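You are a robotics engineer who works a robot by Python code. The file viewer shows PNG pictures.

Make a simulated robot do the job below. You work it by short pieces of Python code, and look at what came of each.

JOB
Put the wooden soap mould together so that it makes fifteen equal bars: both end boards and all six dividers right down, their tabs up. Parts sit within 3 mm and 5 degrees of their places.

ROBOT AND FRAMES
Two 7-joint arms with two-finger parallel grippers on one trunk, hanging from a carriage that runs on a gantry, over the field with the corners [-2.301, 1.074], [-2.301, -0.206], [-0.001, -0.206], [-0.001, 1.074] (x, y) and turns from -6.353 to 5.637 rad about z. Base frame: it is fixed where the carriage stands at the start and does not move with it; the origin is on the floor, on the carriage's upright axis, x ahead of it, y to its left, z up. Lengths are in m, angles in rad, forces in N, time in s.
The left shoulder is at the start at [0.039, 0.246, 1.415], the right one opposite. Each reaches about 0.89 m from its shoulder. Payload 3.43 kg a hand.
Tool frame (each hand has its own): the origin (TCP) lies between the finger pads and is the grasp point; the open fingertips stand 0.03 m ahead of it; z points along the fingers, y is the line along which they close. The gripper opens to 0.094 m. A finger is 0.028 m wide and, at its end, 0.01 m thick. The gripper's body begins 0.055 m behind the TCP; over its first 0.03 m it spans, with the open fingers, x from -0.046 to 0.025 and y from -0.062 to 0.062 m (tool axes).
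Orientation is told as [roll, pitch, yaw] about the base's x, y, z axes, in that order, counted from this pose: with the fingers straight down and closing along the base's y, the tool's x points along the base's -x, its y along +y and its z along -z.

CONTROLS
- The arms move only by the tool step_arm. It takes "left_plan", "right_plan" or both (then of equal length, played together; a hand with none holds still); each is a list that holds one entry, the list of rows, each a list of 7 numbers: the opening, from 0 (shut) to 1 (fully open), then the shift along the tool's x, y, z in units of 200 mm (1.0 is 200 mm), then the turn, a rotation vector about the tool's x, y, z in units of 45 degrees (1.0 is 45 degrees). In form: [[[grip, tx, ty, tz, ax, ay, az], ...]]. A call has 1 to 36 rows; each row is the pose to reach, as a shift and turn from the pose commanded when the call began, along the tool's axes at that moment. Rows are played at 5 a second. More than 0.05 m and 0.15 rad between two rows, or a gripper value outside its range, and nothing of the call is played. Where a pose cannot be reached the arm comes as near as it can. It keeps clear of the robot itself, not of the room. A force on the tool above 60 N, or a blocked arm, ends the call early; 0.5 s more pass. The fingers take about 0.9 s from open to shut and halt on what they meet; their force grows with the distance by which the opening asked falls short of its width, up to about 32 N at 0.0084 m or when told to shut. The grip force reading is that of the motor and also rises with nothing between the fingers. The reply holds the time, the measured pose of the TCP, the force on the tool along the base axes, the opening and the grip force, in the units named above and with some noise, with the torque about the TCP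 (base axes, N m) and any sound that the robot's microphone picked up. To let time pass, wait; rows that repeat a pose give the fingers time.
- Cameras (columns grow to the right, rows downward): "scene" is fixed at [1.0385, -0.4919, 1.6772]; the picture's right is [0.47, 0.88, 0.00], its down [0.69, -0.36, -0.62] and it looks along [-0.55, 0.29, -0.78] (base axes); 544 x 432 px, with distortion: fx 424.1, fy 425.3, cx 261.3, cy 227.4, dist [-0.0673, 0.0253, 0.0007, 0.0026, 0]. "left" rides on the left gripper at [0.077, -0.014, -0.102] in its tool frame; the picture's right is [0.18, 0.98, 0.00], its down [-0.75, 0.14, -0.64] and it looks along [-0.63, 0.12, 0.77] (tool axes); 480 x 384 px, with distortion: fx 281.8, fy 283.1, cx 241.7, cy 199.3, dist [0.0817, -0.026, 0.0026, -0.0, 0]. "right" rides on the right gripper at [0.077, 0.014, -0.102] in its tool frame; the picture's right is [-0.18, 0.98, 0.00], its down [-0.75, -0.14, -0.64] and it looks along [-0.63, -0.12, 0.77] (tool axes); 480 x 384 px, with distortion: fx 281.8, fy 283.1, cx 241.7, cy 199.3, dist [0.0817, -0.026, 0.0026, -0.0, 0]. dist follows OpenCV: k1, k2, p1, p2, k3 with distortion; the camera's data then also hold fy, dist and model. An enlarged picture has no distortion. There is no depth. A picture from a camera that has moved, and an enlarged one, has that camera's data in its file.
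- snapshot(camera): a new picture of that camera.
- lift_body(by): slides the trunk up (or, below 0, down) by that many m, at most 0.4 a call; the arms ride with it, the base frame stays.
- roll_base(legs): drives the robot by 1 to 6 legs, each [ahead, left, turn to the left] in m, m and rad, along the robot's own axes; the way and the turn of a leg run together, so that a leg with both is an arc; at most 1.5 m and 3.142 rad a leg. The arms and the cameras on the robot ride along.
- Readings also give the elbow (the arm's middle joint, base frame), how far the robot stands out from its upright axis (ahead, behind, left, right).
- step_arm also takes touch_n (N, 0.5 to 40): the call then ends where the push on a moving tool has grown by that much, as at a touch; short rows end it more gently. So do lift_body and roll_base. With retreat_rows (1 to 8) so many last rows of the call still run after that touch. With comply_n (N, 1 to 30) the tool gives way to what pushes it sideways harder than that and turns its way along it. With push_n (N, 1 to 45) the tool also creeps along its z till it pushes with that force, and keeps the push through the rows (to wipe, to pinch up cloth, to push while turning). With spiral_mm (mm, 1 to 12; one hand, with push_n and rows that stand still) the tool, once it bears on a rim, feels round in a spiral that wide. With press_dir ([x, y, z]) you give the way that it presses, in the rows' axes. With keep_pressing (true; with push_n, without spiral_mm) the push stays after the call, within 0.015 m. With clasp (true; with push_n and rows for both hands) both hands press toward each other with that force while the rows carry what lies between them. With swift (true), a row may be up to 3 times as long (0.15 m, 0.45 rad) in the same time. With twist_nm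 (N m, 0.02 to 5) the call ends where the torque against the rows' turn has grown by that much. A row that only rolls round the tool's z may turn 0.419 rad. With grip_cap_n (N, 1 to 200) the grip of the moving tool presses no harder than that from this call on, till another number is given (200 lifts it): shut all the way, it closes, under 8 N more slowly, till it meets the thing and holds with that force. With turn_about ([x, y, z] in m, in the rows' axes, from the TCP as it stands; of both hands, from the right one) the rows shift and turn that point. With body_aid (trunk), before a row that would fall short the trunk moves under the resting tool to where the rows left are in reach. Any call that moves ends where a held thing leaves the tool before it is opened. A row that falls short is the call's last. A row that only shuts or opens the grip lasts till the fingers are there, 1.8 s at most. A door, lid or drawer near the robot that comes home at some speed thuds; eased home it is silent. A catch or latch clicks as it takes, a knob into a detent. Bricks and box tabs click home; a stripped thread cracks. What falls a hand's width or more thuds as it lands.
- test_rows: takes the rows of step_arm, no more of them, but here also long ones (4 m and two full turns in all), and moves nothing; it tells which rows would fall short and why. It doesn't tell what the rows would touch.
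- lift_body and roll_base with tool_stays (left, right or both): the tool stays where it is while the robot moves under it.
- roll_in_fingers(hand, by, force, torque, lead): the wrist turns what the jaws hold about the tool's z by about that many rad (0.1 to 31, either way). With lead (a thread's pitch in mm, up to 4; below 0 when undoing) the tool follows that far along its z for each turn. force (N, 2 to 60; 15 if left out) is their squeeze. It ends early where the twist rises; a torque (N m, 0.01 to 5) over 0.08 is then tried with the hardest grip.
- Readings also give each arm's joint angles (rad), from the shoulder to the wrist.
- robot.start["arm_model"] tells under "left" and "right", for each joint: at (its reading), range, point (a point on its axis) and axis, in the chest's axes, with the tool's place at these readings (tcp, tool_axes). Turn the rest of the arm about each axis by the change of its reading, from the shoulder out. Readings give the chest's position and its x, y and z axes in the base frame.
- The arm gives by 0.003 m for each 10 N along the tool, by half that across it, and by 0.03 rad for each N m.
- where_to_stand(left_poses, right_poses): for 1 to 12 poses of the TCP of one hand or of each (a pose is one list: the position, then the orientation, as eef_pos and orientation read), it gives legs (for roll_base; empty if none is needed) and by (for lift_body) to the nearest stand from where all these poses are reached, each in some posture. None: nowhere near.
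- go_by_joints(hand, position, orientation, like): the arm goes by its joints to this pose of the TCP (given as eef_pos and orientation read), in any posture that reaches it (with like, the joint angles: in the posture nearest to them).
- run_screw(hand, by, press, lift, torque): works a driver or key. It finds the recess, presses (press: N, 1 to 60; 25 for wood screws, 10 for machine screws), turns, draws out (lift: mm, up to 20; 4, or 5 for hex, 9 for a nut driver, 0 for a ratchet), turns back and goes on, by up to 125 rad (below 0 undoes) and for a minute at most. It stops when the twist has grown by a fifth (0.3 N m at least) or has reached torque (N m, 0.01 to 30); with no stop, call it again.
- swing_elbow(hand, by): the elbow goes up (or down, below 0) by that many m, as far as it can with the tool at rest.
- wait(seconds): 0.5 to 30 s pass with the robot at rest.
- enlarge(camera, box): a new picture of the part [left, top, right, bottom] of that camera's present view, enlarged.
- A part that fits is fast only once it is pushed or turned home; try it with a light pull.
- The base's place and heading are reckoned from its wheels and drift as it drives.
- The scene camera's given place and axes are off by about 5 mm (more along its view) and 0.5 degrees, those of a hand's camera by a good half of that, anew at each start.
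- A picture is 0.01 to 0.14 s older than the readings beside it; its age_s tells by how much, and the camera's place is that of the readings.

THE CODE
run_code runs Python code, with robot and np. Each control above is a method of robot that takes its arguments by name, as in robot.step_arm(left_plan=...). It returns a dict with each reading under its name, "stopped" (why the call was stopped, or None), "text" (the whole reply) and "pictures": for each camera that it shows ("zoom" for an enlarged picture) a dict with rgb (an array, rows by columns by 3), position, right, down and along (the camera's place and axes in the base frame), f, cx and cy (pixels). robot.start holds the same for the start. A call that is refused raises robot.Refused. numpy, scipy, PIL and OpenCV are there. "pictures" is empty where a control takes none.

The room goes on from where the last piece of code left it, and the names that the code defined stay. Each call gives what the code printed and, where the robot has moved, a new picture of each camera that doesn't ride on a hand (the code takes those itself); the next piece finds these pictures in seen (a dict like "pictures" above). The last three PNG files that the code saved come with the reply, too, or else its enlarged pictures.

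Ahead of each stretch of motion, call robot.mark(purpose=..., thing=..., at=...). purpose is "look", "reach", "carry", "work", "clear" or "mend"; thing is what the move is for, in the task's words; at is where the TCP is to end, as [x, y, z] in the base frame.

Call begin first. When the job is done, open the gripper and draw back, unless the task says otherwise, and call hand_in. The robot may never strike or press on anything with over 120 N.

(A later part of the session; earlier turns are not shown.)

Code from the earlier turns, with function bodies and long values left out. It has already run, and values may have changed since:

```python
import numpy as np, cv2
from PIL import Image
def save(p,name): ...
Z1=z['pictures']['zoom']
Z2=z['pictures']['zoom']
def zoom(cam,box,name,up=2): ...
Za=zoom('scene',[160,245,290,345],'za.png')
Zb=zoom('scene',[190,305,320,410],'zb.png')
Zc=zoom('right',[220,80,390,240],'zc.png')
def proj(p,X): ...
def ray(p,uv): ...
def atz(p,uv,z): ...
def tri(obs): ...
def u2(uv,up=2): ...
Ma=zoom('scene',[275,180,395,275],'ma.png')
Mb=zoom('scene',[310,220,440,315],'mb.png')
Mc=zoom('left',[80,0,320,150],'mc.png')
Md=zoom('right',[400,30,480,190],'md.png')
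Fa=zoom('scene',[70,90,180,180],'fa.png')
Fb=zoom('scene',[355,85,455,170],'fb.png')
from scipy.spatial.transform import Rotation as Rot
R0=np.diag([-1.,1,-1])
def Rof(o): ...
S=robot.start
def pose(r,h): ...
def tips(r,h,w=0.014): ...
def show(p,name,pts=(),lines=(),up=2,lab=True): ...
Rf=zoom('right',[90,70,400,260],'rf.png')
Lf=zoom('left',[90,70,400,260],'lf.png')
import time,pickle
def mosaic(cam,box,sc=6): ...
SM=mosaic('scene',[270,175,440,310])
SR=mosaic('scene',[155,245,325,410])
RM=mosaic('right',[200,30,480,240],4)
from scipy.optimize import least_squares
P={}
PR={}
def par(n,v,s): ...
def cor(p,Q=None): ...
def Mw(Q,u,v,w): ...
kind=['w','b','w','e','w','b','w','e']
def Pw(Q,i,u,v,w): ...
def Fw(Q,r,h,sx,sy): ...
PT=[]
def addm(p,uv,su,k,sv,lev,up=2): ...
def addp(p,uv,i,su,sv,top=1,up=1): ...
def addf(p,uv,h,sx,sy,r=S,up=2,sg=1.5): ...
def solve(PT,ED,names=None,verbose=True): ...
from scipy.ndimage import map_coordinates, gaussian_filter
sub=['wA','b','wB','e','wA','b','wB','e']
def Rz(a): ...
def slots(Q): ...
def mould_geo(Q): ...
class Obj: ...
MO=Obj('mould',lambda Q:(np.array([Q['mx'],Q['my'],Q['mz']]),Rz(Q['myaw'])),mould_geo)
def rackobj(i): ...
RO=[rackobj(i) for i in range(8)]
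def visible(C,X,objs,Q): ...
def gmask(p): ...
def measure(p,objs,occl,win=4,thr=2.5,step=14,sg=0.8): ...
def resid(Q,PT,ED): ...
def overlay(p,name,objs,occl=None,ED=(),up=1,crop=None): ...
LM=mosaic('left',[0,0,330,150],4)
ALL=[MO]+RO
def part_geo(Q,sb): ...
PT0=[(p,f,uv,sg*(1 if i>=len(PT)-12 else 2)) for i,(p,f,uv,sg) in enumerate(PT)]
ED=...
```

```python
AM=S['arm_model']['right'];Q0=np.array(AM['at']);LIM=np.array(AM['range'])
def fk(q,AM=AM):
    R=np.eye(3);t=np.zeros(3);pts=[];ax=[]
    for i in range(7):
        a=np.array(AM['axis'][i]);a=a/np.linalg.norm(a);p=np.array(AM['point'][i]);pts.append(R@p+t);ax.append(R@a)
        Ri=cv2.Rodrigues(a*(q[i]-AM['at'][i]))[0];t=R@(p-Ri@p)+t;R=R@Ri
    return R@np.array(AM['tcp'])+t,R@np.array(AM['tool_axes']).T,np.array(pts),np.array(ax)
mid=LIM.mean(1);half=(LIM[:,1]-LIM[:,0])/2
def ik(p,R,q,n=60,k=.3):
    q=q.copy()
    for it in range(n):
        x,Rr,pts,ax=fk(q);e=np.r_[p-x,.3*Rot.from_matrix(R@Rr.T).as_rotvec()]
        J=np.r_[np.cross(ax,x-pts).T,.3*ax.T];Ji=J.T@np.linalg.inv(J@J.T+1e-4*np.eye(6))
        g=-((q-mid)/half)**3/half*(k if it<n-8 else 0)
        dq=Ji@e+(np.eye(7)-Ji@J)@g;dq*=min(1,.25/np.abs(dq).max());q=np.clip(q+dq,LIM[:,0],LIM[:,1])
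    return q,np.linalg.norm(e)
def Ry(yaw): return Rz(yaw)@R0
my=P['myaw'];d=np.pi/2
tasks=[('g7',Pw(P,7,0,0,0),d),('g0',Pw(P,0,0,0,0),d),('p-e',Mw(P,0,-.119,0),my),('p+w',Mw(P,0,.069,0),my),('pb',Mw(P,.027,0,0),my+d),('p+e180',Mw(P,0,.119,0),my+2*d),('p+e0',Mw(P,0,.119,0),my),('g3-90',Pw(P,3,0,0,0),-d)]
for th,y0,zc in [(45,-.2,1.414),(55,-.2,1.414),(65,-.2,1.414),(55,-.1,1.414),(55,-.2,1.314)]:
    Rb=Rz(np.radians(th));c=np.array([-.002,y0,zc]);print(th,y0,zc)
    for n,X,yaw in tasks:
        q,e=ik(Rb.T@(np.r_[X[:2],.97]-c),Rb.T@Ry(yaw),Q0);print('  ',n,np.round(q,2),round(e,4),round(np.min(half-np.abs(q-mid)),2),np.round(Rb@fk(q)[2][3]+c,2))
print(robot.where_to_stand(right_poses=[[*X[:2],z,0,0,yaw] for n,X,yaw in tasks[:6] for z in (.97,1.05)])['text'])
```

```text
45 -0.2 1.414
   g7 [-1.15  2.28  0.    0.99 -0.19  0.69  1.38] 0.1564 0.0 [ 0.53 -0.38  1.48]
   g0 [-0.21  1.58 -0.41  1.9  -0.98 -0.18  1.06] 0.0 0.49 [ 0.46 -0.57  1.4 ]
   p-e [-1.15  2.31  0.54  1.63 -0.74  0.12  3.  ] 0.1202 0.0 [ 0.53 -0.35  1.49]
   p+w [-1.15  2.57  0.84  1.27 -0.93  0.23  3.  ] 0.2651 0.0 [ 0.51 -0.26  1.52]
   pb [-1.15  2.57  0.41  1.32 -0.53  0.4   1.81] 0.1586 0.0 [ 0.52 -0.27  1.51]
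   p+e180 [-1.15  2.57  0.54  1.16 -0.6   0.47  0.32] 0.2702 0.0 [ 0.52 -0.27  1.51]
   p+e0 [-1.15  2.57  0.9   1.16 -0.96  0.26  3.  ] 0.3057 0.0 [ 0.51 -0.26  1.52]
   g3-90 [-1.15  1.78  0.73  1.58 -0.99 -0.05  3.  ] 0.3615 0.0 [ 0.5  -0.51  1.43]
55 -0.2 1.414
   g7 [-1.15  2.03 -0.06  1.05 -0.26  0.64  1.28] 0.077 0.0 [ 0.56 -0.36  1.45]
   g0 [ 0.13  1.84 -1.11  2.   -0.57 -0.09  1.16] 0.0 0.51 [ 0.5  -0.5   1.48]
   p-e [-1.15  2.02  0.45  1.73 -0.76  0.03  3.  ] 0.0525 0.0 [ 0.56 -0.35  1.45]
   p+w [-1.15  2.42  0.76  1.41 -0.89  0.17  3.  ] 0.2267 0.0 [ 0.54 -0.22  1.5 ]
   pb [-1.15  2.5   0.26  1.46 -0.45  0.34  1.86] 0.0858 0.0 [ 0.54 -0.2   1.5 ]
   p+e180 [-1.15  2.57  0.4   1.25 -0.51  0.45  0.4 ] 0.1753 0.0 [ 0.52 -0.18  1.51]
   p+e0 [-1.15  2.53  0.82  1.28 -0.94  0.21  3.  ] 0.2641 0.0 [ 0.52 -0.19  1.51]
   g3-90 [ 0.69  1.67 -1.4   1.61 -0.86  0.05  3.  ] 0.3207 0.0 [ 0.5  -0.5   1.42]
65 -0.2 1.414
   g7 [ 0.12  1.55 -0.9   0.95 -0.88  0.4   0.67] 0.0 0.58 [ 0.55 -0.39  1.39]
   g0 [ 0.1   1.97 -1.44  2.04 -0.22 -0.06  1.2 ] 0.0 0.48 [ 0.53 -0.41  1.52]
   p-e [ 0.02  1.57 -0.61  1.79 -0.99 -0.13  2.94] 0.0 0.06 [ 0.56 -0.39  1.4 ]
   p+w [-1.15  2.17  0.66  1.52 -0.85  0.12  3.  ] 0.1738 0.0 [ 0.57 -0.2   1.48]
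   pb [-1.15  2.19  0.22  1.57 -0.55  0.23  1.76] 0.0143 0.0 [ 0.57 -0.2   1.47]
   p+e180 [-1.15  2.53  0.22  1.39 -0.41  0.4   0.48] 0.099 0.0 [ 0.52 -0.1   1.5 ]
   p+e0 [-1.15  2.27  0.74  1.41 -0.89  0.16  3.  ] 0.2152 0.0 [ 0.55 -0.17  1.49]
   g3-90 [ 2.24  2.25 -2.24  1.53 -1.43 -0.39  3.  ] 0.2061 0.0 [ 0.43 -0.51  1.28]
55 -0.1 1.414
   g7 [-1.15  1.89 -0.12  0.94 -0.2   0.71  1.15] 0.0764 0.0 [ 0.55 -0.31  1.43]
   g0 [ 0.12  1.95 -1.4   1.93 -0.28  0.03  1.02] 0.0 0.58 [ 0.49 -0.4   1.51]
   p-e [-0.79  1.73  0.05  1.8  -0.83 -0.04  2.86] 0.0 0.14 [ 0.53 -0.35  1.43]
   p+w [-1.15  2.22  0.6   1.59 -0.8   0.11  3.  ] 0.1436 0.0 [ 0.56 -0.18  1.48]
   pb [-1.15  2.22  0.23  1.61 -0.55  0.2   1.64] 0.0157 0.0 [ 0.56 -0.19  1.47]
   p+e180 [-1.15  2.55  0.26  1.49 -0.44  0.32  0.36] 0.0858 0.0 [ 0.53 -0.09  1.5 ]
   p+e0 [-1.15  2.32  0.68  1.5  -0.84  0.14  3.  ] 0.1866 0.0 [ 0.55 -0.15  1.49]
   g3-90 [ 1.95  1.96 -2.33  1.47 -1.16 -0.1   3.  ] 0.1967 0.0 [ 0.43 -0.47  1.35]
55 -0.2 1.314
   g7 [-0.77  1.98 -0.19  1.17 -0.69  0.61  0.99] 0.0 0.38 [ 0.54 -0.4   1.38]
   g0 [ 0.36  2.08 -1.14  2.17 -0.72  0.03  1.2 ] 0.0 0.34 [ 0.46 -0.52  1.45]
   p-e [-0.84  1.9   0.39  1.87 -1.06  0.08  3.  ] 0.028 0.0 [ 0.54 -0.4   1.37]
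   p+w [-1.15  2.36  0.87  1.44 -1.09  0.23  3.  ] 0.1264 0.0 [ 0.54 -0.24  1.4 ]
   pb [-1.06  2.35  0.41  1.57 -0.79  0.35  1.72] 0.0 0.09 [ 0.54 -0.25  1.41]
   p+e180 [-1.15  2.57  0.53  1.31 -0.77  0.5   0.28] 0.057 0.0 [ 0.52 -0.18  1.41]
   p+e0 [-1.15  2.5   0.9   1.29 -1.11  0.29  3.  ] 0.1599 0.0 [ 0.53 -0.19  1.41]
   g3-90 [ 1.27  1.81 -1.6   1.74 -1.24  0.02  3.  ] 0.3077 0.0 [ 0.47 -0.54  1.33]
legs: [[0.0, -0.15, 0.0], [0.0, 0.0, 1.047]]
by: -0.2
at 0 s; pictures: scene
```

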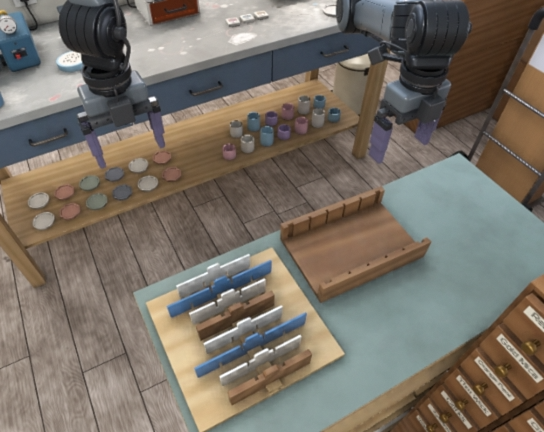

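```python
def ik(p,R,q):
    def fun(q):
        x,Rr,_,_=fk(q);return np.r_[300*(p-x),100*Rot.from_matrix(R@Rr.T).as_rotvec(),((q-mid)/half)**3]
    s=least_squares(fun,np.clip(q,LIM[:,0]+.01,LIM[:,1]-.01),bounds=(LIM[:,0],LIM[:,1]),xtol=1e-4,ftol=1e-4);return s.x,np.linalg.norm(s.fun[:6])/300
tasks=[('g7',Pw(P,7,0,0,0),d),('g0',Pw(P,0,0,0,0),d),('p-e',Mw(P,0,-.119,0),my+2*d),('pb',Mw(P,.027,0,0),my+d),('p+e180',Mw(P,0,.119,0),my+2*d),('g3_270',Pw(P,3,0,0,0),3*d),('p-e0',Mw(P,0,-.119,0),my)]
for th,y0,zc in [(60,-.15,1.414),(75,-.15,1.414),(60,-.15,1.314),(75,-.15,1.314),(60,-.15,1.214),(85,-.15,1.414)]:
    Rb=Rz(np.radians(th));c=np.array([-.002,y0,zc]);print(th,y0,zc)
    for n,X,yaw in tasks:
        q0=np.array([0,1.6,-.8,1.6,-.8,0,1.2-(yaw-d)]);q,e=ik(Rb.T@(np.r_[X[:2],.97]-c),Rb.T@Ry(yaw),q0);print('  ',n,np.round(q,2),round(e,4),round(np.min(half-np.abs(q-mid)),2),np.round(Rb@fk(q)[2][3]+c,2))
```

```text
60 -0.15 1.414
   g7 [ 0.69  1.47 -1.39  0.81 -0.98  0.39  0.5 ] 0.0 0.49 [ 0.54 -0.37  1.37]
   g0 [ 0.05  1.96 -1.39  1.99 -0.22 -0.02  1.12] 0.0 0.52 [ 0.51 -0.4   1.52]
   p-e [ 0.34  1.56 -0.92  1.79 -1.   -0.13 -0.29] 0.0 0.46 [ 0.54 -0.38  1.39]
   pb [ 1.22  1.24 -1.68  1.5  -1.12 -0.08  1.34] 0.0 0.34 [ 0.56 -0.28  1.36]
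   p+e180 [ 1.38  0.91 -1.85  1.28 -1.12  0.01 -0.09] 0.0 0.34 [ 0.56 -0.17  1.36]
   g3_270 [-0.11  1.89 -1.14  1.66 -0.32  0.23 -2.03] 0.0 0.68 [ 0.53 -0.39  1.49]
   p-e0 [ 0.22  1.56 -0.8   1.79 -1.   -0.13  2.85] 0.0 0.15 [ 0.54 -0.38  1.39]
75 -0.15 1.414
   g7 [-0.19  1.68 -1.57  1.01  0.24  0.66  1.46] 0.0 0.88 [ 0.58 -0.26  1.42]
   g0 [-0.29  1.92 -1.7   1.95  0.41 -0.01  1.26] 0.0 0.57 [ 0.57 -0.24  1.5 ]
   p-e [ 0.13  1.91 -1.28  1.92 -0.4   0.01 -0.12] 0.0 0.59 [ 0.56 -0.26  1.5 ]
   pb [ 0.05  1.67 -0.78  1.7  -0.83  0.01  1.45] 0.0 0.63 [ 0.58 -0.24  1.43]
   p+e180 [ 1.09  1.36 -1.56  1.52 -1.11 -0.08 -0.07] 0.0 0.36 [ 0.58 -0.17  1.37]
   g3_270 [-0.28  1.89 -1.62  1.63  0.34  0.25 -1.76] 0.0 0.68 [ 0.57 -0.24  1.49]
   p-e0 [ 0.91  1.9  -1.8   1.91 -0.69 -0.06  2.88] 0.0 0.12 [ 0.55 -0.33  1.46]
60 -0.15 1.314
   g7 [-0.22  1.84 -0.7   1.14 -0.77  0.59  0.8 ] 0.0 0.69 [ 0.54 -0.37  1.38]
   g0 [ 0.52  2.23 -1.51  2.16 -0.57  0.08  1.04] 0.0 0.34 [ 0.44 -0.46  1.47]
   p-e [-0.12  1.93 -0.5   1.99 -0.87  0.1  -0.09] 0.0 0.52 [ 0.53 -0.37  1.42]
   pb [ 1.65  1.33 -1.91  1.66 -1.31 -0.    1.42] 0.0 0.16 [ 0.57 -0.3   1.31]
   p+e180 [ 1.72  0.97 -2.05  1.46 -1.22  0.12  0.01] 0.0 0.25 [ 0.57 -0.19  1.33]
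   g3_270 [ 0.16  2.12 -1.24  1.82 -0.46  0.32 -2.07] 0.0 0.45 [ 0.49 -0.4   1.46]
   p-e0 [ 0.16  1.8  -0.63  1.97 -1.06  0.03  2.98] 0.0001 0.02 [ 0.53 -0.39  1.38]
75 -0.15 1.314
   g7 [ 0.02  1.95 -1.69  1.23  0.11  0.72  1.34] 0.0 0.62 [ 0.56 -0.27  1.41]
   g0 [-0.36  2.19 -1.78  2.12  0.53  0.12  1.24] 0.0 0.38 [ 0.54 -0.2   1.48]
   p-e [ 0.53  2.13 -1.37  2.08 -0.7   0.1  -0.16] 0.0 0.43 [ 0.52 -0.32  1.45]
   pb [ 0.09  1.95 -0.77  1.88 -0.83  0.17  1.57] 0.0 0.62 [ 0.56 -0.25  1.42]
   p+e180 [ 1.48  1.46 -1.71  1.67 -1.34 -0.03 -0.01] 0.0001 0.12 [ 0.59 -0.19  1.3 ]
   g3_270 [-0.3   2.14 -1.7   1.79  0.44  0.34 -1.75] 0.0 0.43 [ 0.55 -0.21  1.46]
   p-e0 [ 0.92  2.11 -1.55  2.06 -0.94  0.04  2.9 ] 0.0001 0.1 [ 0.51 -0.37  1.4 ]
60 -0.15 1.214
   g7 [-0.09  2.04 -0.82  1.24 -0.8   0.72  0.82] 0.0 0.52 [ 0.52 -0.37  1.35]
   g0 [ 0.81  2.43 -1.35  2.23 -0.98  0.24  0.99] 0.0001 0.14 [ 0.36 -0.51  1.38]
   p-e [ 0.12  2.12 -0.53  2.08 -0.97  0.29 -0.06] 0.0 0.43 [ 0.49 -0.38  1.38]
   pb [-0.49  2.16  0.08  1.81 -0.98  0.39  1.63] 0.0 0.41 [ 0.53 -0.28  1.37]
   p+e180 [ 2.06  0.95 -2.25  1.54 -1.31  0.28  0.06] 0.0 0.16 [ 0.56 -0.2   1.3 ]
   g3_270 [ 0.46  2.27 -1.19  1.87 -0.82  0.42 -2.18] 0.0 0.29 [ 0.43 -0.44  1.39]
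   p-e0 [ 0.42  1.9  -0.61  2.05 -1.28  0.19  3.  ] 0.0002 0.0 [ 0.51 -0.41  1.31]
85 -0.15 1.414
   g7 [-0.76  1.4  -1.65  0.64  0.99  0.47  2.11] 0.0001 0.39 [ 0.57 -0.22  1.35]
   g0 [-0.46  1.73 -1.89  1.84  0.78 -0.05  1.37] 0.0 0.67 [ 0.58 -0.16  1.44]
   p-e [-0.1   1.98 -1.5   1.93  0.03  0.04 -0.01] 0.0 0.58 [ 0.57 -0.15  1.52]
   pb [ 0.18  1.87 -1.28  1.79 -0.46  0.1   1.57] 0.0 0.69 [ 0.58 -0.16  1.49]
   p+e180 [ 0.02  1.64 -0.71  1.66 -0.88  0.02  0.02] 0.0 0.59 [ 0.59 -0.14  1.42]
   g3_270 [-0.45  1.71 -1.87  1.51  0.76  0.17 -1.56] 0.0 0.7 [ 0.59 -0.16  1.43]
   p-e0 [ 1.07  2.11 -2.09  1.91 -0.6  -0.03  2.81] 0.0 0.19 [ 0.54 -0.3   1.47]
at 0 s; pictures: none, as the robot has not moved
```

```python
th=np.radians(72);V=np.array([[np.sin(th),-(1-np.cos(th))],[1-np.cos(th),np.sin(th)]])/th
leg=np.linalg.solve(V,[-0.006,-0.15]);print(leg)
end=Rz(th)@np.array([.444,-.433,1.225])+[-.008,-.15,0]
robot.mark(purpose='reach',thing='end board',at=end.round(3).tolist())
r=robot.roll_base(legs=[[float(leg[0]),float(leg[1]),float(th)]]);print(r['text'])
l=robot.snapshot(camera='left')['pictures']['left']; rr=robot.snapshot(camera='right')['pictures']['right']
save({'rgb':np.hstack([l['rgb'],rr['rgb']])},'lr.png')
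```

```text
[-0.0994 -0.126 ]
time_s: 3.7
left_eef_pos: [0.1943, 0.459, 1.2107]
left_orientation: [0.001, 0.0, 1.266]
left_force: [0.0, -0.2, -0.3]
left_moment: [0.01, -0.03, -0.02]
left_gripper_width: 0.094
left_finger_force: 0.1
left_joint angles: [1.037, -0.354, -0.173, 0.925, -0.063, -1.998, 0.449]
left_elbow: [-0.0254, 0.2014, 1.2826]
right_eef_pos: [0.541, 0.1426, 1.2254]
right_orientation: [0.0, -0.001, 1.264]
right_force: [-1.0, 0.6, -0.8]
right_moment: [0.0, -0.02, 0.03]
right_gripper_width: 0.0938
right_finger_force: 0.0
right_joint angles: [-0.527, 2.234, 0.332, 1.876, -1.108, 0.445, 2.269]
right_elbow: [0.5297, -0.137, 1.5862]
trunk travel left (down, up): [-0.568, 0.213]
robot x, y, heading: [-0.0078, -0.1492, 1.26]
stands out: [0.694, 0.094, 0.32, 0.59]
chest position: [-0.007, -0.1503, 1.4139]
chest axes: [[0.3025, 0.9531, -0.0001], [-0.9531, 0.3025, 0.0001], [0.0002, 0.0, 1.0]]
at 4 s; pictures: scene, lr.png
```

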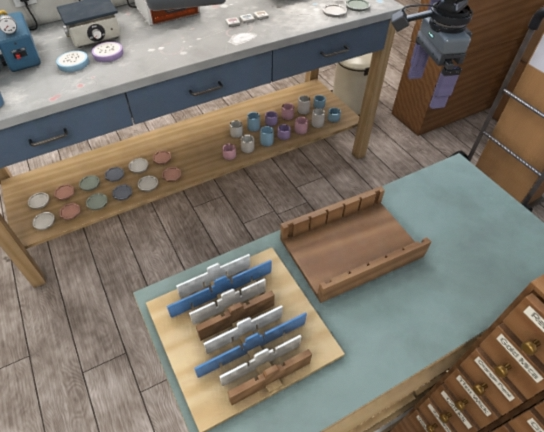

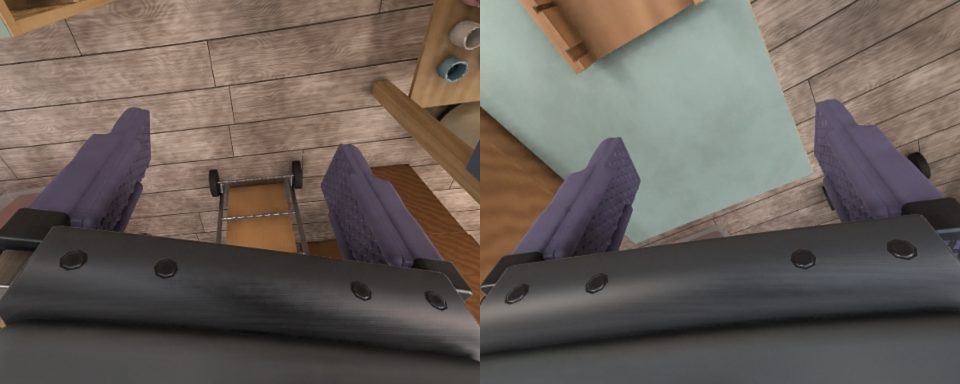

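```python
print({k:v for k,v in seen['scene'].items() if k!='rgb'})
S1=r
par('bx',0.,.01);par('by',0.,.01);par('bth',0.,.02)
BC=np.array([.62,-.15,0])
def Told(Q,X): return Rz(Q['bth'])@(X-BC)+BC+np.array([Q['bx'],Q['by'],0])
def cor(p,Q=None):
    Q=P if Q is None else Q;c=p['cam']
    if '_Rc' not in p:
        Rc=np.c_[p['right'],p['down'],p['along']];U,_,Vt=np.linalg.svd(Rc);p['_Rc']=U@Vt
    Rc=p['_Rc']
    dp=np.array([Q[f'{c}p{i}'] for i in range(3)]);dr=np.array([Q[f'{c}r{i}'] for i in range(3)])
    R2=Rc@cv2.Rodrigues(dr)[0];q=dict(p);q['position']=p['position']+Rc@dp
    if 'id' in p:
        k=p['id'];q['position']=q['position']+np.array([Q[f'{k}p{i}'] for i in range(3)]);R2=cv2.Rodrigues(np.array([Q[f'{k}r{i}'] for i in range(3)]))[0]@R2
    else:
        q['position']=Told(Q,q['position']);R2=Rz(Q['bth'])@R2
    q['right'],q['down'],q['along']=R2.T;return q
def Fw(Q,r,h,sx,sy):
    p,R=pose(r,h);X=p+R@np.array([sx*Q['fw'],sy*(r[h+'_gripper_width']/2+Q['fg']),Q['fz']])
    return Told(Q,X) if r is S else X
def newview(p,k,sp=.0003,sr=.0007):
    p['id']=k
    for i in range(3): par(f'{k}p{i}',0.,sp);par(f'{k}r{i}',0.,sr)
    return p
V1=newview(mosaic('right',[20,0,250,90],4),'v1')
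Fc=zoom('scene',[390,35,480,115],'fc.png');Fc['cam']='scene'
show(cor(Fc),'fc.png',[Fw(P,S1,'right',sx,sy) for sx in(1,-1) for sy in(1,-1)])
overlay(V1,'v1.png',[MO])
```

```text
{'position': array([ 1.0385, -0.4919,  1.6772]), 'right': array([0.4671, 0.8842, 0.    ]), 'down': array([ 0.6906, -0.3648, -0.6245]), 'along': array([-0.5522,  0.2917, -0.781 ]), 'f': 424.1, 'cx': 261.3, 'cy': 227.4, 'fy': 425.3, 'dist': array([-0.0673,  0.0253,  0.0007,  0.0026,  0.    ]), 'model': 'radial', 'age_s': 0.087}
at 4 s; pictures: fc.png, v1.png
```

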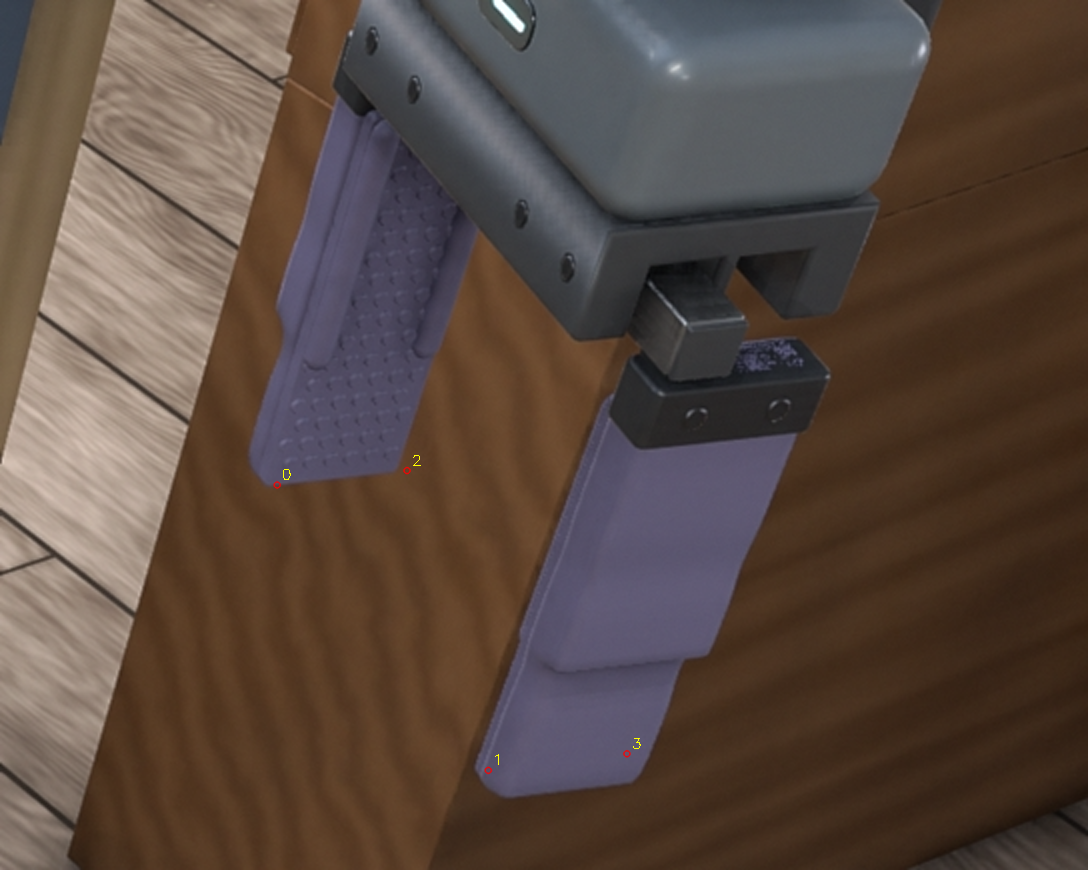

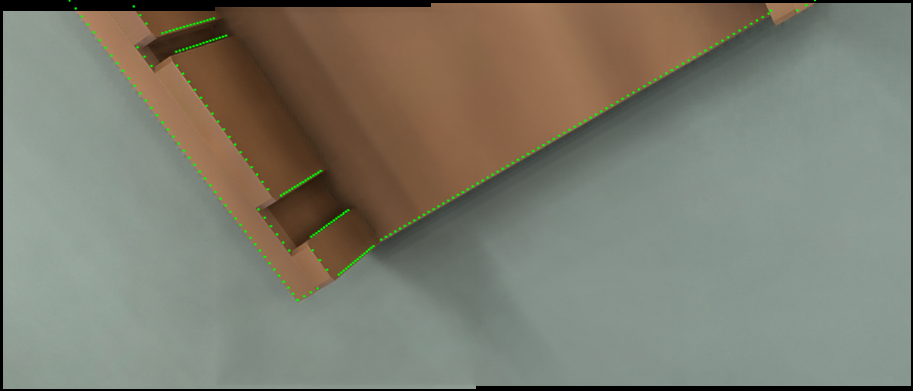

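```python
addf(Fc,(272,486),'right',1,1,r=S1,sg=2);addf(Fc,(398,471),'right',-1,1,r=S1,sg=2);PT0+=PT[-2:]
ED0=list(ED)
cams=[f'{c}{k}{i}' for c in('scene','left','right') for k in 'pr' for i in range(3)]
base=cams+['bx','by','bth','mx','my','mz','myaw','rx','ry','rz','ryaw','fw','fg','fz','a','b','L','h','s','e','rs','wl','bl','el','wH','bH','eH']
def vn(k): return [f'{k}{c}{i}' for c in 'pr' for i in range(3)]
for win in(6,3):
    E1=measure(V1,[MO],ALL,win);s=solve(PT0,ED0+E1,base+vn('v1'),verbose=win==3)
LAST=r
def cur(r=None):
    r=LAST if r is None else r;return np.array(r['right_eef_pos']),Rof(r['right_orientation'])
def yawof(R): return np.arctan2(-R[0,1],R[1,1])
def torows(poses,p0,R_0):
    rows=[]
    for p,R,g in poses: rows.append([float(np.clip(g,0,1))]+(R_0.T@(p-p0)/.2).tolist()+(Rot.from_matrix(R_0.T@R).as_rotvec()/(np.pi/4)).tolist())
    return rows
def path(pts,R1,g0,g1,vmax=.04,wmax=.12,rad=.04,turn=(0,1),gr=(0,1),R_0=None,p0=None,hold=0,dyaw=None,acc=.014):
    """rounded polyline from the present pose; turn/gr: share of the way over which the hand turns / the fingers move"""
    if p0 is None: p0,R_0=cur()
    W=[p0]+[np.array(x,float) for x in pts];D=[W[0]]
    for i in range(1,len(W)-1):
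        a,b,c=W[i-1],W[i],W[i+1];r_=rad[i-1] if hasattr(rad,'__len__') else rad
        la=min(r_,np.linalg.norm(b-a)*(1 if i==1 else .5));lc=min(r_,np.linalg.norm(c-b)*(1 if i==len(W)-2 else .5))
        A=b+(a-b)/np.linalg.norm(a-b)*la;C=b+(c-b)/np.linalg.norm(c-b)*lc
        for t in np.linspace(0,1,15): D.append((1-t)**2*A+2*t*(1-t)*b+t*t*C)
    D.append(W[-1]);D=np.array(D);sl=np.r_[0,np.cumsum(np.linalg.norm(np.diff(D,axis=0),axis=1)+1e-9)];Lt=sl[-1]
    rv=Rot.from_matrix(R1@R_0.T).as_rotvec()
    if dyaw is not None and rv[2]*dyaw<0: rv=rv*(1-2*np.pi/np.linalg.norm(rv))
    ang=np.linalg.norm(rv);s=np.linspace(0,Lt,600)
    def ramp(x,ab):
        t=np.clip((x/Lt-ab[0])/(ab[1]-ab[0]),0,1);return .5*t+.5*(3*t*t-2*t**3)
    f=ramp(s,turn);v=np.minimum(vmax,wmax/np.maximum(np.gradient(f,s)*ang,1e-9));ds=s[1]
    v[0]=v[-1]=.002
    for i in range(1,600): v[i]=min(v[i],np.sqrt(v[i-1]**2+2*acc*ds))
    for i in range(598,-1,-1): v[i]=min(v[i],np.sqrt(v[i+1]**2+2*acc*.7*ds))
    T=np.r_[0,np.cumsum(2*ds/(v[1:]+v[:-1]))];n=int(np.ceil(T[-1]));ss=np.interp(np.arange(1,n+1)*T[-1]/n,T,s)
    out=[(np.array([np.interp(x,sl,D[:,k]) for k in range(3)]),cv2.Rodrigues(rv*ramp(x,turn))[0]@R_0,g0+(g1-g0)*ramp(x,gr)) for x in ss]
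    out+=[out[-1]]*hold
    return torows(out,p0,R_0)
def brief(r):
    print('t',r['time_s'],'stop',r['stopped'],'pos',r['right_eef_pos'],'ori',r['right_orientation'],'F',r['right_force'],'M',r['right_moment'],'w',r['right_gripper_width'],'gf',r['right_finger_force'],'q',r['right_joint angles'])
    ex=[l for l in r['text'].split('\n') if not l.startswith(('time_s','left_','right_','trunk travel','robot x','stands out','chest'))]
    if ex: print(ex)
def go(rows,**kw):
    global LAST
    LAST=robot.step_arm(right_plan=[rows],**kw);brief(LAST);return LAST
def tabpos(i): return Pw(P,i,.001 if kind[i]=='e' else 0,0,P[kind[i]+'H'])
GO=.028/.094
T7=tabpos(7);print(T7)
rows=path([[.76,-.28,1.10],T7+[0,0,.075]],Ry(d+P['ryaw']),1,GO,rad=.12,gr=(.1,.8));print(len(rows))
print(robot.test_rows(right_plan=[rows])['text'])
```

```text
cost 141.4 n 1586
scenep0=-3.45±0.75; scenep1=0.55±1.02; scenep2=-0.71±1.20; scener0=5.95±0.61; scener1=0.55±0.81; scener2=5.19±0.69; leftp0=-1.86±0.32; leftp1=0.96±0.95; leftp2=1.81±1.12; leftr0=-2.59±1.17; leftr1=3.39±1.12; leftr2=1.98±0.72; rightp0=1.47±0.28; rightp1=3.24±0.93; rightp2=5.43±1.11; rightr0=-1.38±0.58; rightr1=4.42±0.78; rightr2=-3.05±0.71; bx=0.15±0.66; by=0.79±0.59; bth=-1.14±1.15; mx=622.10±0.51; my=-39.05±0.51; mz=940.54±1.43; myaw=-47.70±1.40; rx=561.58±0.82; ry=-355.06±0.62; rz=894.13±1.89; ryaw=0.14±1.44; fw=13.51±0.18; fg=1.01±0.20; fz=28.79±1.41; a=78.97±0.06; b=93.80±0.08; L=137.62±0.11; h=45.24±0.13; s=45.94±0.05; e=118.79±0.11; rs=34.97±0.03; wl=83.26±0.07; bl=117.14±0.10; el=82.74±0.08; wH=43.47±1.21; bH=43.50±1.21; eH=43.32±1.22; v1p0=0.02±0.29; v1p1=0.06±0.29; v1p2=-0.04±0.28; v1r0=0.09±0.65; v1r1=0.04±0.65; v1r2=-0.01±0.70
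[ 0.8073 -0.3551  0.9375]
19
every row is in reach
at 4 s; pictures: scene
```

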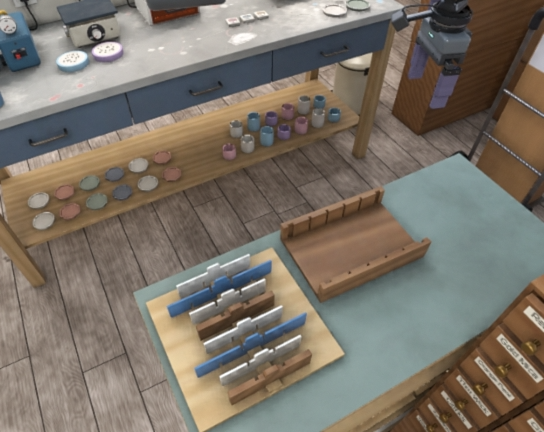

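```python
robot.mark(purpose='reach',thing='end board',at=(T7+[0,0,.032]).round(4).tolist())
r=go(rows)
V2=newview(mosaic('right',[60,0,480,250],3),'v2');S2=r
overlay(V2,'v2.png',ALL)
Fd=zoom('scene',[225,310,315,400],'fd.png');Fd['cam']='scene'
show(cor(Fd),'fd.png',[Fw(P,S2,'right',sx,sy) for sx in(1,-1) for sy in(1,-1)]);None
```

```text
t 7.9 stop None pos [0.807, -0.3562, 1.0132] ori [0.004, 0.001, 1.573] F [-0.1, 0.4, 0.7] M [-0.01, 0.01, 0.02] w 0.0281 gf 0.0 q [0.374, 1.796, -1.7, 1.087, -0.323, 0.677, 1.025]
["right joints allow a turn about the tool's z of: [3.142, -4.887]"]
at 8 s; pictures: scene, v2.png, fd.png
```

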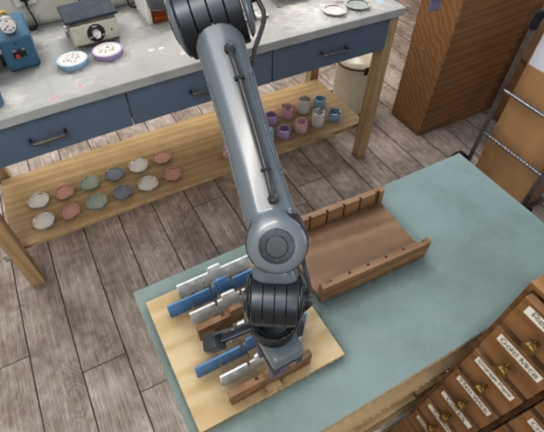

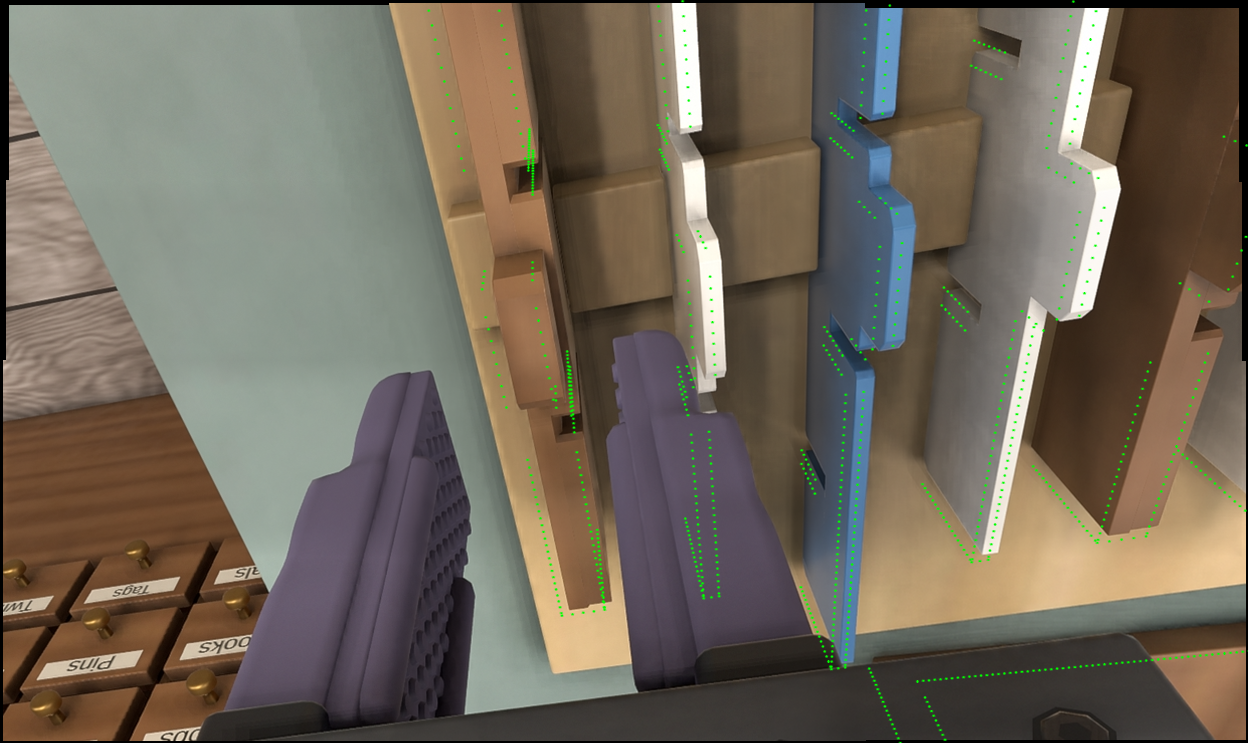

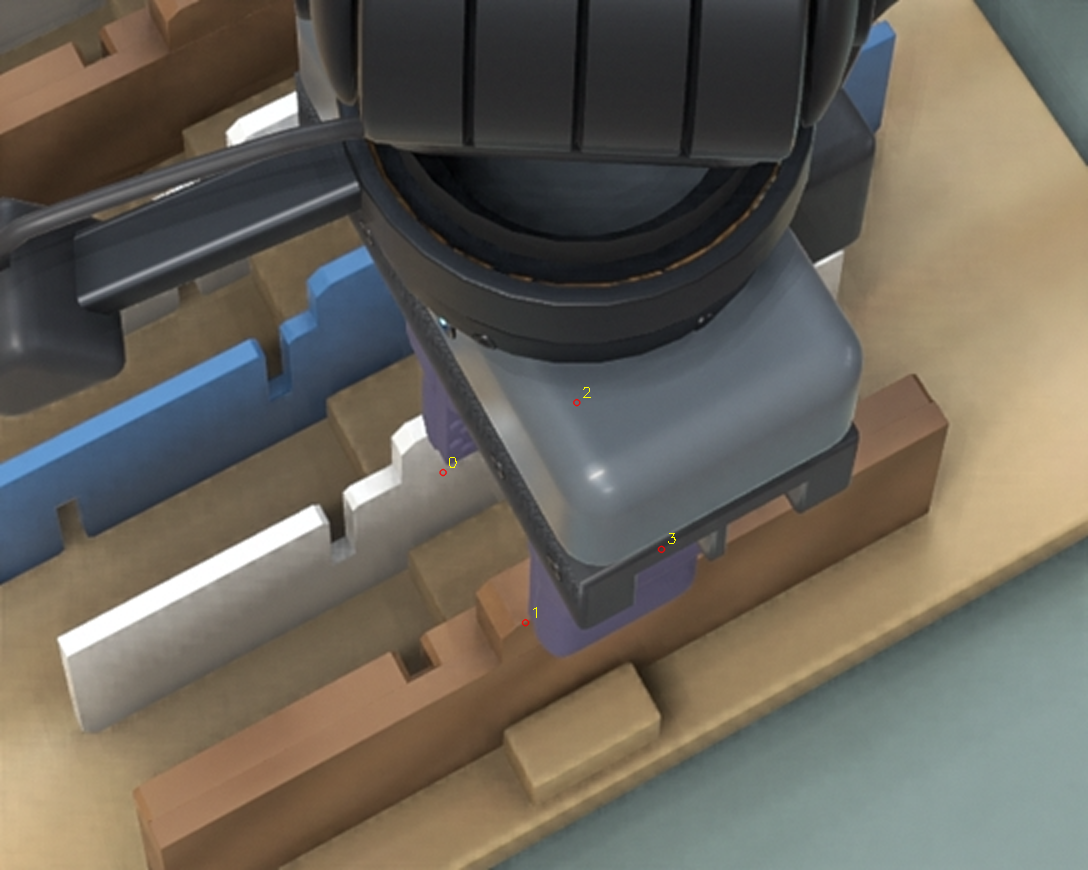

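```python
n0=len(PT)
addp(V2,(570,610),7,1,1);addp(V2,(611,602),7,-1,1);addp(V2,(983,555),4,1,1);addp(V2,(997,553),4,-1,1);addp(V2,(1110,535),3,1,1);addp(V2,(1158,526),3,-1,1)
PT.append((V2,lambda Q:Pw(Q,6,-.002,-.0305,Q['wH']),np.array([702,128.]),2));PT.append((V2,lambda Q:Pw(Q,4,.002,-.014,Q['wH']),np.array([1059,150.]),2));PT.append((V2,lambda Q:Pw(Q,7,.006,-.014,Q['eH']),np.array([494,258.]),2))
tmp=PT[n0:];del PT[n0:]
newview(V2,'v2',.005,.01)
s=solve(tmp,[],vn('v2'))
for win in(5,3):
    E2=measure(V2,ALL,ALL,win,sg=1.0);s=solve([],E2,vn('v2'),verbose=win==3)
overlay(V2,'v2.png',ALL,ED=E2)
addf(V2,(430,371),'right',1,-1,r=S2,up=1,sg=2);addf(V2,(613,339),'right',1,1,r=S2,up=1,sg=2)
addf(Fd,(449,463),'right',1,1,r=S2,sg=2);PT0+=PT[-1:]
Pb=dict(P)
for sp,sr in((.0003,.0007),(.0015,.003)):
    newview(V2,'v2',sp,sr);newview(V1,'v1',sp,sr)
    s=solve(PT0,ED0+E1+E2,base+vn('v1')+vn('v2'))
    print(np.round([np.linalg.norm(x) for x in resid(P,PT0[-15:],[])],1))
```

```text
cost 4.9 n 24
v2p0=1.82±0.89; v2p1=0.60±0.95; v2p2=-0.63±0.96; v2r0=5.34±5.49; v2r1=-0.76±4.09; v2r2=-3.90±1.95
cost 45.5 n 268
v2p0=2.30±0.15; v2p1=1.50±0.20; v2p2=0.13±0.12; v2r0=0.92±0.98; v2r1=0.33±0.85; v2r2=-0.82±0.34
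cost 198.8 n 1856
scenep0=-4.28±0.62; scenep1=0.91±1.01; scenep2=-1.50±1.16; scener0=6.18±0.59; scener1=1.39±0.67; scener2=6.50±0.57; leftp0=-1.80±0.32; leftp1=0.91±0.95; leftp2=1.78±1.12; leftr0=-3.81±1.13; leftr1=2.12±0.99; leftr2=3.11±0.59; rightp0=1.31±0.27; rightp1=3.10±0.93; rightp2=5.04±1.10; rightr0=-1.27±0.45; rightr1=3.53±0.63; rightr2=-1.67±0.54; bx=-1.21±0.38; by=-0.10±0.37; bth=-1.80±0.67; mx=621.23±0.30; my=-40.02±0.31; mz=940.39±1.42; myaw=-49.94±0.72; rx=559.94±0.35; ry=-356.18±0.34; rz=894.02±1.87; ryaw=-2.10±0.72; fw=13.51±0.18; fg=1.23±0.20; fz=28.85±1.40; a=79.05±0.05; b=93.89±0.07; L=137.73±0.08; h=45.29±0.13; s=45.98±0.04; e=118.89±0.09; rs=35.00±0.02; wl=83.33±0.06; bl=117.24±0.08; el=82.78±0.07; wH=43.42±1.21; bH=43.45±1.21; eH=43.28±1.21; v1p0=-0.23±0.27; v1p1=-0.09±0.26; v1p2=-0.11±0.28; v1r0=-0.16±0.61; v1r1=0.64±0.62; v1r2=-0.42±0.58; v2p0=0.60±0.27; v2p1=0.28±0.25; v2p2=0.01±0.18; v2r0=0.53±0.57; v2r1=-0.24±0.56; v2r2=-1.10±0.55
[1.  0.8 1.2 0.8 1.  0.8 0.9 0.3 0.9 0.9 0.9 0.7 0.6 1.4 2.9]
cost 188.6 n 1856
scenep0=-3.31±0.74; scenep1=0.92±1.01; scenep2=-1.33±1.18; scener0=6.21±0.60; scener1=0.37±0.80; scener2=5.30±0.67; leftp0=-1.80±0.32; leftp1=0.89±0.95; leftp2=1.70±1.12; leftr0=-3.00±1.16; leftr1=3.54±1.09; leftr2=2.03±0.71; rightp0=1.36±0.28; rightp1=3.17±0.93; rightp2=5.23±1.11; rightr0=-1.44±0.58; rightr1=4.19±0.76; rightr2=-3.05±0.69; bx=0.14±0.60; by=-0.13±0.55; bth=-2.06±1.35; mx=622.26±0.54; my=-39.84±0.53; mz=940.29±1.43; myaw=-48.66±1.24; rx=561.38±0.65; ry=-356.05±0.53; rz=893.92±1.88; ryaw=-0.81±1.23; fw=13.49±0.18; fg=1.15±0.20; fz=28.91±1.40; a=79.05±0.06; b=93.89±0.08; L=137.73±0.10; h=45.27±0.13; s=45.98±0.05; e=118.89±0.10; rs=35.00±0.02; wl=83.33±0.07; bl=117.24±0.09; el=82.78±0.07; wH=43.41±1.21; bH=43.44±1.21; eH=43.27±1.21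; v1p0=0.30±1.02; v1p1=-0.05±0.96; v1p2=-0.24±0.79; v1r0=-0.42±1.98; v1r1=0.29±2.31; v1r2=-1.06±1.51; v2p0=2.19±0.70; v2p1=0.43±0.60; v2p2=-0.06±0.33; v2r0=0.82±1.13; v2r1=0.46±0.99; v2r2=-1.52±1.34
[0.7 0.4 1.1 1.1 0.3 0.8 0.2 0.4 0.5 0.6 0.5 0.3 0.6 0.9 1.2]
at 8 s; pictures: v2.png
```

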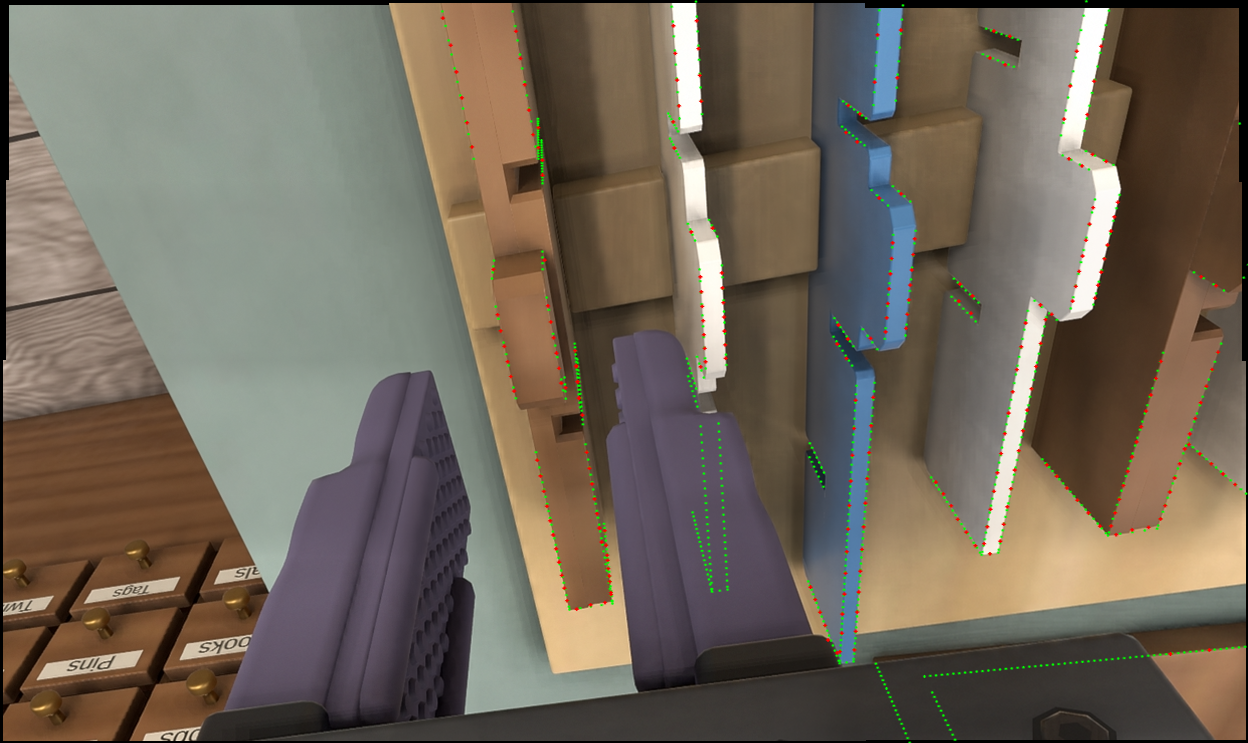

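```python
def dk(Q,k): return np.array([Q[f'{k}p{i}'] for i in range(3)]),cv2.Rodrigues(np.array([Q[f'{k}r{i}'] for i in range(3)]))[0]
RD={'v1':S1,'v2':S2}
def hand(Q,k):
    p,R=pose(RD[k],'right');dp,dR=dk(Q,k);return p+dp,dR@R
def cor(p,Q=None):
    Q=P if Q is None else Q;c=p['cam']
    if '_Rc' not in p:
        Rc=np.c_[p['right'],p['down'],p['along']];U,_,Vt=np.linalg.svd(Rc);p['_Rc']=U@Vt
    Rc=p['_Rc']
    dp=np.array([Q[f'{c}p{i}'] for i in range(3)]);dr=np.array([Q[f'{c}r{i}'] for i in range(3)])
    R2=Rc@cv2.Rodrigues(dr)[0];q=dict(p);q['position']=p['position']+Rc@dp
    if 'id' in p:
        t=np.array(RD[p['id']]['right_eef_pos']);dp,dR=dk(Q,p['id']);q['position']=t+dp+dR@(q['position']-t);R2=dR@R2
    else:
        q['position']=Told(Q,q['position']);R2=Rz(Q['bth'])@R2
    q['right'],q['down'],q['along']=R2.T;return q
def Fw(Q,r,h,sx,sy):
    loc=np.array([sx*Q['fw'],sy*(r[h+'_gripper_width']/2+Q['fg']),Q['fz']])
    if r is S:
        p,R=pose(r,h);return Told(Q,p+R@loc)
    k=[k for k in RD if RD[k] is r][0];p,R=hand(Q,k);return p+R@loc
PT0+=PT[-3:-1]
s=solve(PT0,ED0+E1+E2,base+vn('v1')+vn('v2'))
print(np.round([np.linalg.norm(x) for x in resid(P,PT0[-17:],[])],1))
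p,R=hand(P,'v2');print('true tcp',p,Rot.from_matrix(R@R0).as_euler('xyz'),'tab',tabpos(7))
for nm,pp in(('start',Rf),('v1',V1),('v2',V2)):
    rd=S if nm=='start' else RD[nm];p,R=pose(rd,'right');print(R.T@(pp['position']-p),R.T@pp['along'],R.T@pp['right'])
```

```text
cost 214.9 n 1860
scenep0=-2.92±0.73; scenep1=1.23±1.01; scenep2=-1.97±1.19; scener0=6.25±0.60; scener1=-0.42±0.79; scener2=4.65±0.66; leftp0=-1.90±0.32; leftp1=0.87±0.95; leftp2=1.62±1.12; leftr0=-2.92±1.15; leftr1=3.77±1.09; leftr2=1.13±0.69; rightp0=0.30±0.28; rightp1=3.42±0.92; rightp2=5.48±1.10; rightr0=-1.56±0.57; rightr1=5.65±0.76; rightr2=-3.59±0.68; bx=-0.57±1.15; by=0.07±1.14; bth=-1.58±1.93; mx=621.45±1.13; my=-39.90±1.12; mz=940.20±1.43; myaw=-47.21±2.01; rx=560.99±1.22; ry=-356.37±1.16; rz=893.83±1.88; ryaw=0.64±2.01; fw=13.51±0.18; fg=1.23±0.20; fz=28.97±1.41; a=79.10±0.06; b=93.94±0.08; L=137.78±0.11; h=45.29±0.13; s=46.00±0.05; e=118.94±0.11; rs=35.02±0.02; wl=83.37±0.07; bl=117.30±0.09; el=82.82±0.07; wH=43.43±1.21; bH=43.46±1.21; eH=43.29±1.21; v1p0=-1.05±1.20; v1p1=-0.30±1.14; v1p2=-0.27±0.55; v1r0=-0.45±1.93; v1r1=1.26±2.17; v1r2=-1.00±1.95; v2p0=1.07±1.20; v2p1=0.30±1.14; v2p2=0.04±0.30; v2r0=0.52±1.14; v2r1=-0.21±0.99; v2r2=-1.39±1.90
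[2.6 2.  1.4 2.2 0.6 0.7 0.4 0.3 1.4 1.4 0.1 0.2 0.4 0.5 2.7 6.5 5. ]
true tcp [ 0.8081 -0.3559  1.0132] [0.0038 0.0005 1.5716] tab [ 0.8071 -0.3563  0.9371]
[ 0.0775  0.0135 -0.1028] [-0.6312 -0.1172  0.7667] [-0.1832  0.9831 -0.0006]
[ 0.0787  0.0151 -0.1019] [-0.6301 -0.1196  0.7672] [-0.1843  0.9828  0.0018]
[ 0.0776  0.0165 -0.103 ] [-0.6307 -0.117   0.7671] [-0.1825  0.9832 -0.    ]
at 8 s; pictures: none, as the robot has not moved
```

```python
for i in range(4):
    x=robot.snapshot(camera='right');pp=x['pictures']['right'];print(list(x.keys()) if i==0 else '',x['text'][:300],pp['position'],pp['along'],pp['right'],pp['age_s'])
print(V2['position'],V2['along'],V2['right'],V2['spread'])
print(S2['text'])
print({k:(v['position'],v['along']) for k,v in S2['pictures'].items()})
x=robot.test_rows(right_plan=[[[GO,0,0,0,0,0,0]]]);print(x.keys(),x['text'])
```

```text
['stopped', 'text', 'taken', 'pictures'] taken [ 0.7911 -0.4337  1.1163] [ 0.1125  0.6302 -0.7682] [-0.9836  0.1803  0.0038] 0.026
 taken [ 0.7911 -0.4337  1.1163] [ 0.1125  0.6302 -0.7682] [-0.9836  0.1803  0.0038] 0.026
 taken [ 0.7911 -0.4337  1.1163] [ 0.1125  0.6302 -0.7682] [-0.9836  0.1803  0.0038] 0.026
 taken [ 0.7911 -0.4337  1.1163] [ 0.1125  0.6302 -0.7682] [-0.9836  0.1803  0.0038] 0.026
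[ 0.7911 -0.4337  1.1163] [ 0.1125  0.6302 -0.7682] [-0.9836  0.1803  0.0038] [0. 0. 0.]
time_s: 7.9
left_eef_pos: [0.1943, 0.459, 1.2108]
left_orientation: [0.001, 0.0, 1.266]
left_force: [0.1, -0.3, 0.0]
left_moment: [-0.01, 0.02, 0.02]
left_gripper_width: 0.094
left_finger_force: 0.1
left_joint angles: [1.037, -0.354, -0.173, 0.925, -0.063, -2.0, 0.449]
left_elbow: [-0.0254, 0.2014, 1.2826]
right_eef_pos: [0.807, -0.3562, 1.0132]
right_orientation: [0.004, 0.001, 1.573]
right_force: [-0.1, 0.4, 0.7]
right_moment: [-0.01, 0.01, 0.02]
right_gripper_width: 0.0281
right_finger_force: 0.0
right_joint angles: [0.374, 1.796, -1.7, 1.087, -0.323, 0.677, 1.025]
right_elbow: [0.5547, -0.3087, 1.4567]
right joints allow a turn about the tool's z of: [3.142, -4.887]
trunk travel left (down, up): [-0.568, 0.213]
robot x, y, heading: [-0.0078, -0.1492, 1.26]
stands out: [0.694, 0.094, 0.32, 0.891]
chest position: [-0.0068, -0.1503, 1.4134]
chest axes: [[0.3022, 0.9532, 0.0], [-0.9532, 0.3022, -0.0001], [-0.0001, 0.0, 1.0]]
{}
dict_keys(['stopped', 'text', 'every row is in reach', 'pictures']) every row is in reach
at 8 s; pictures: scene
```

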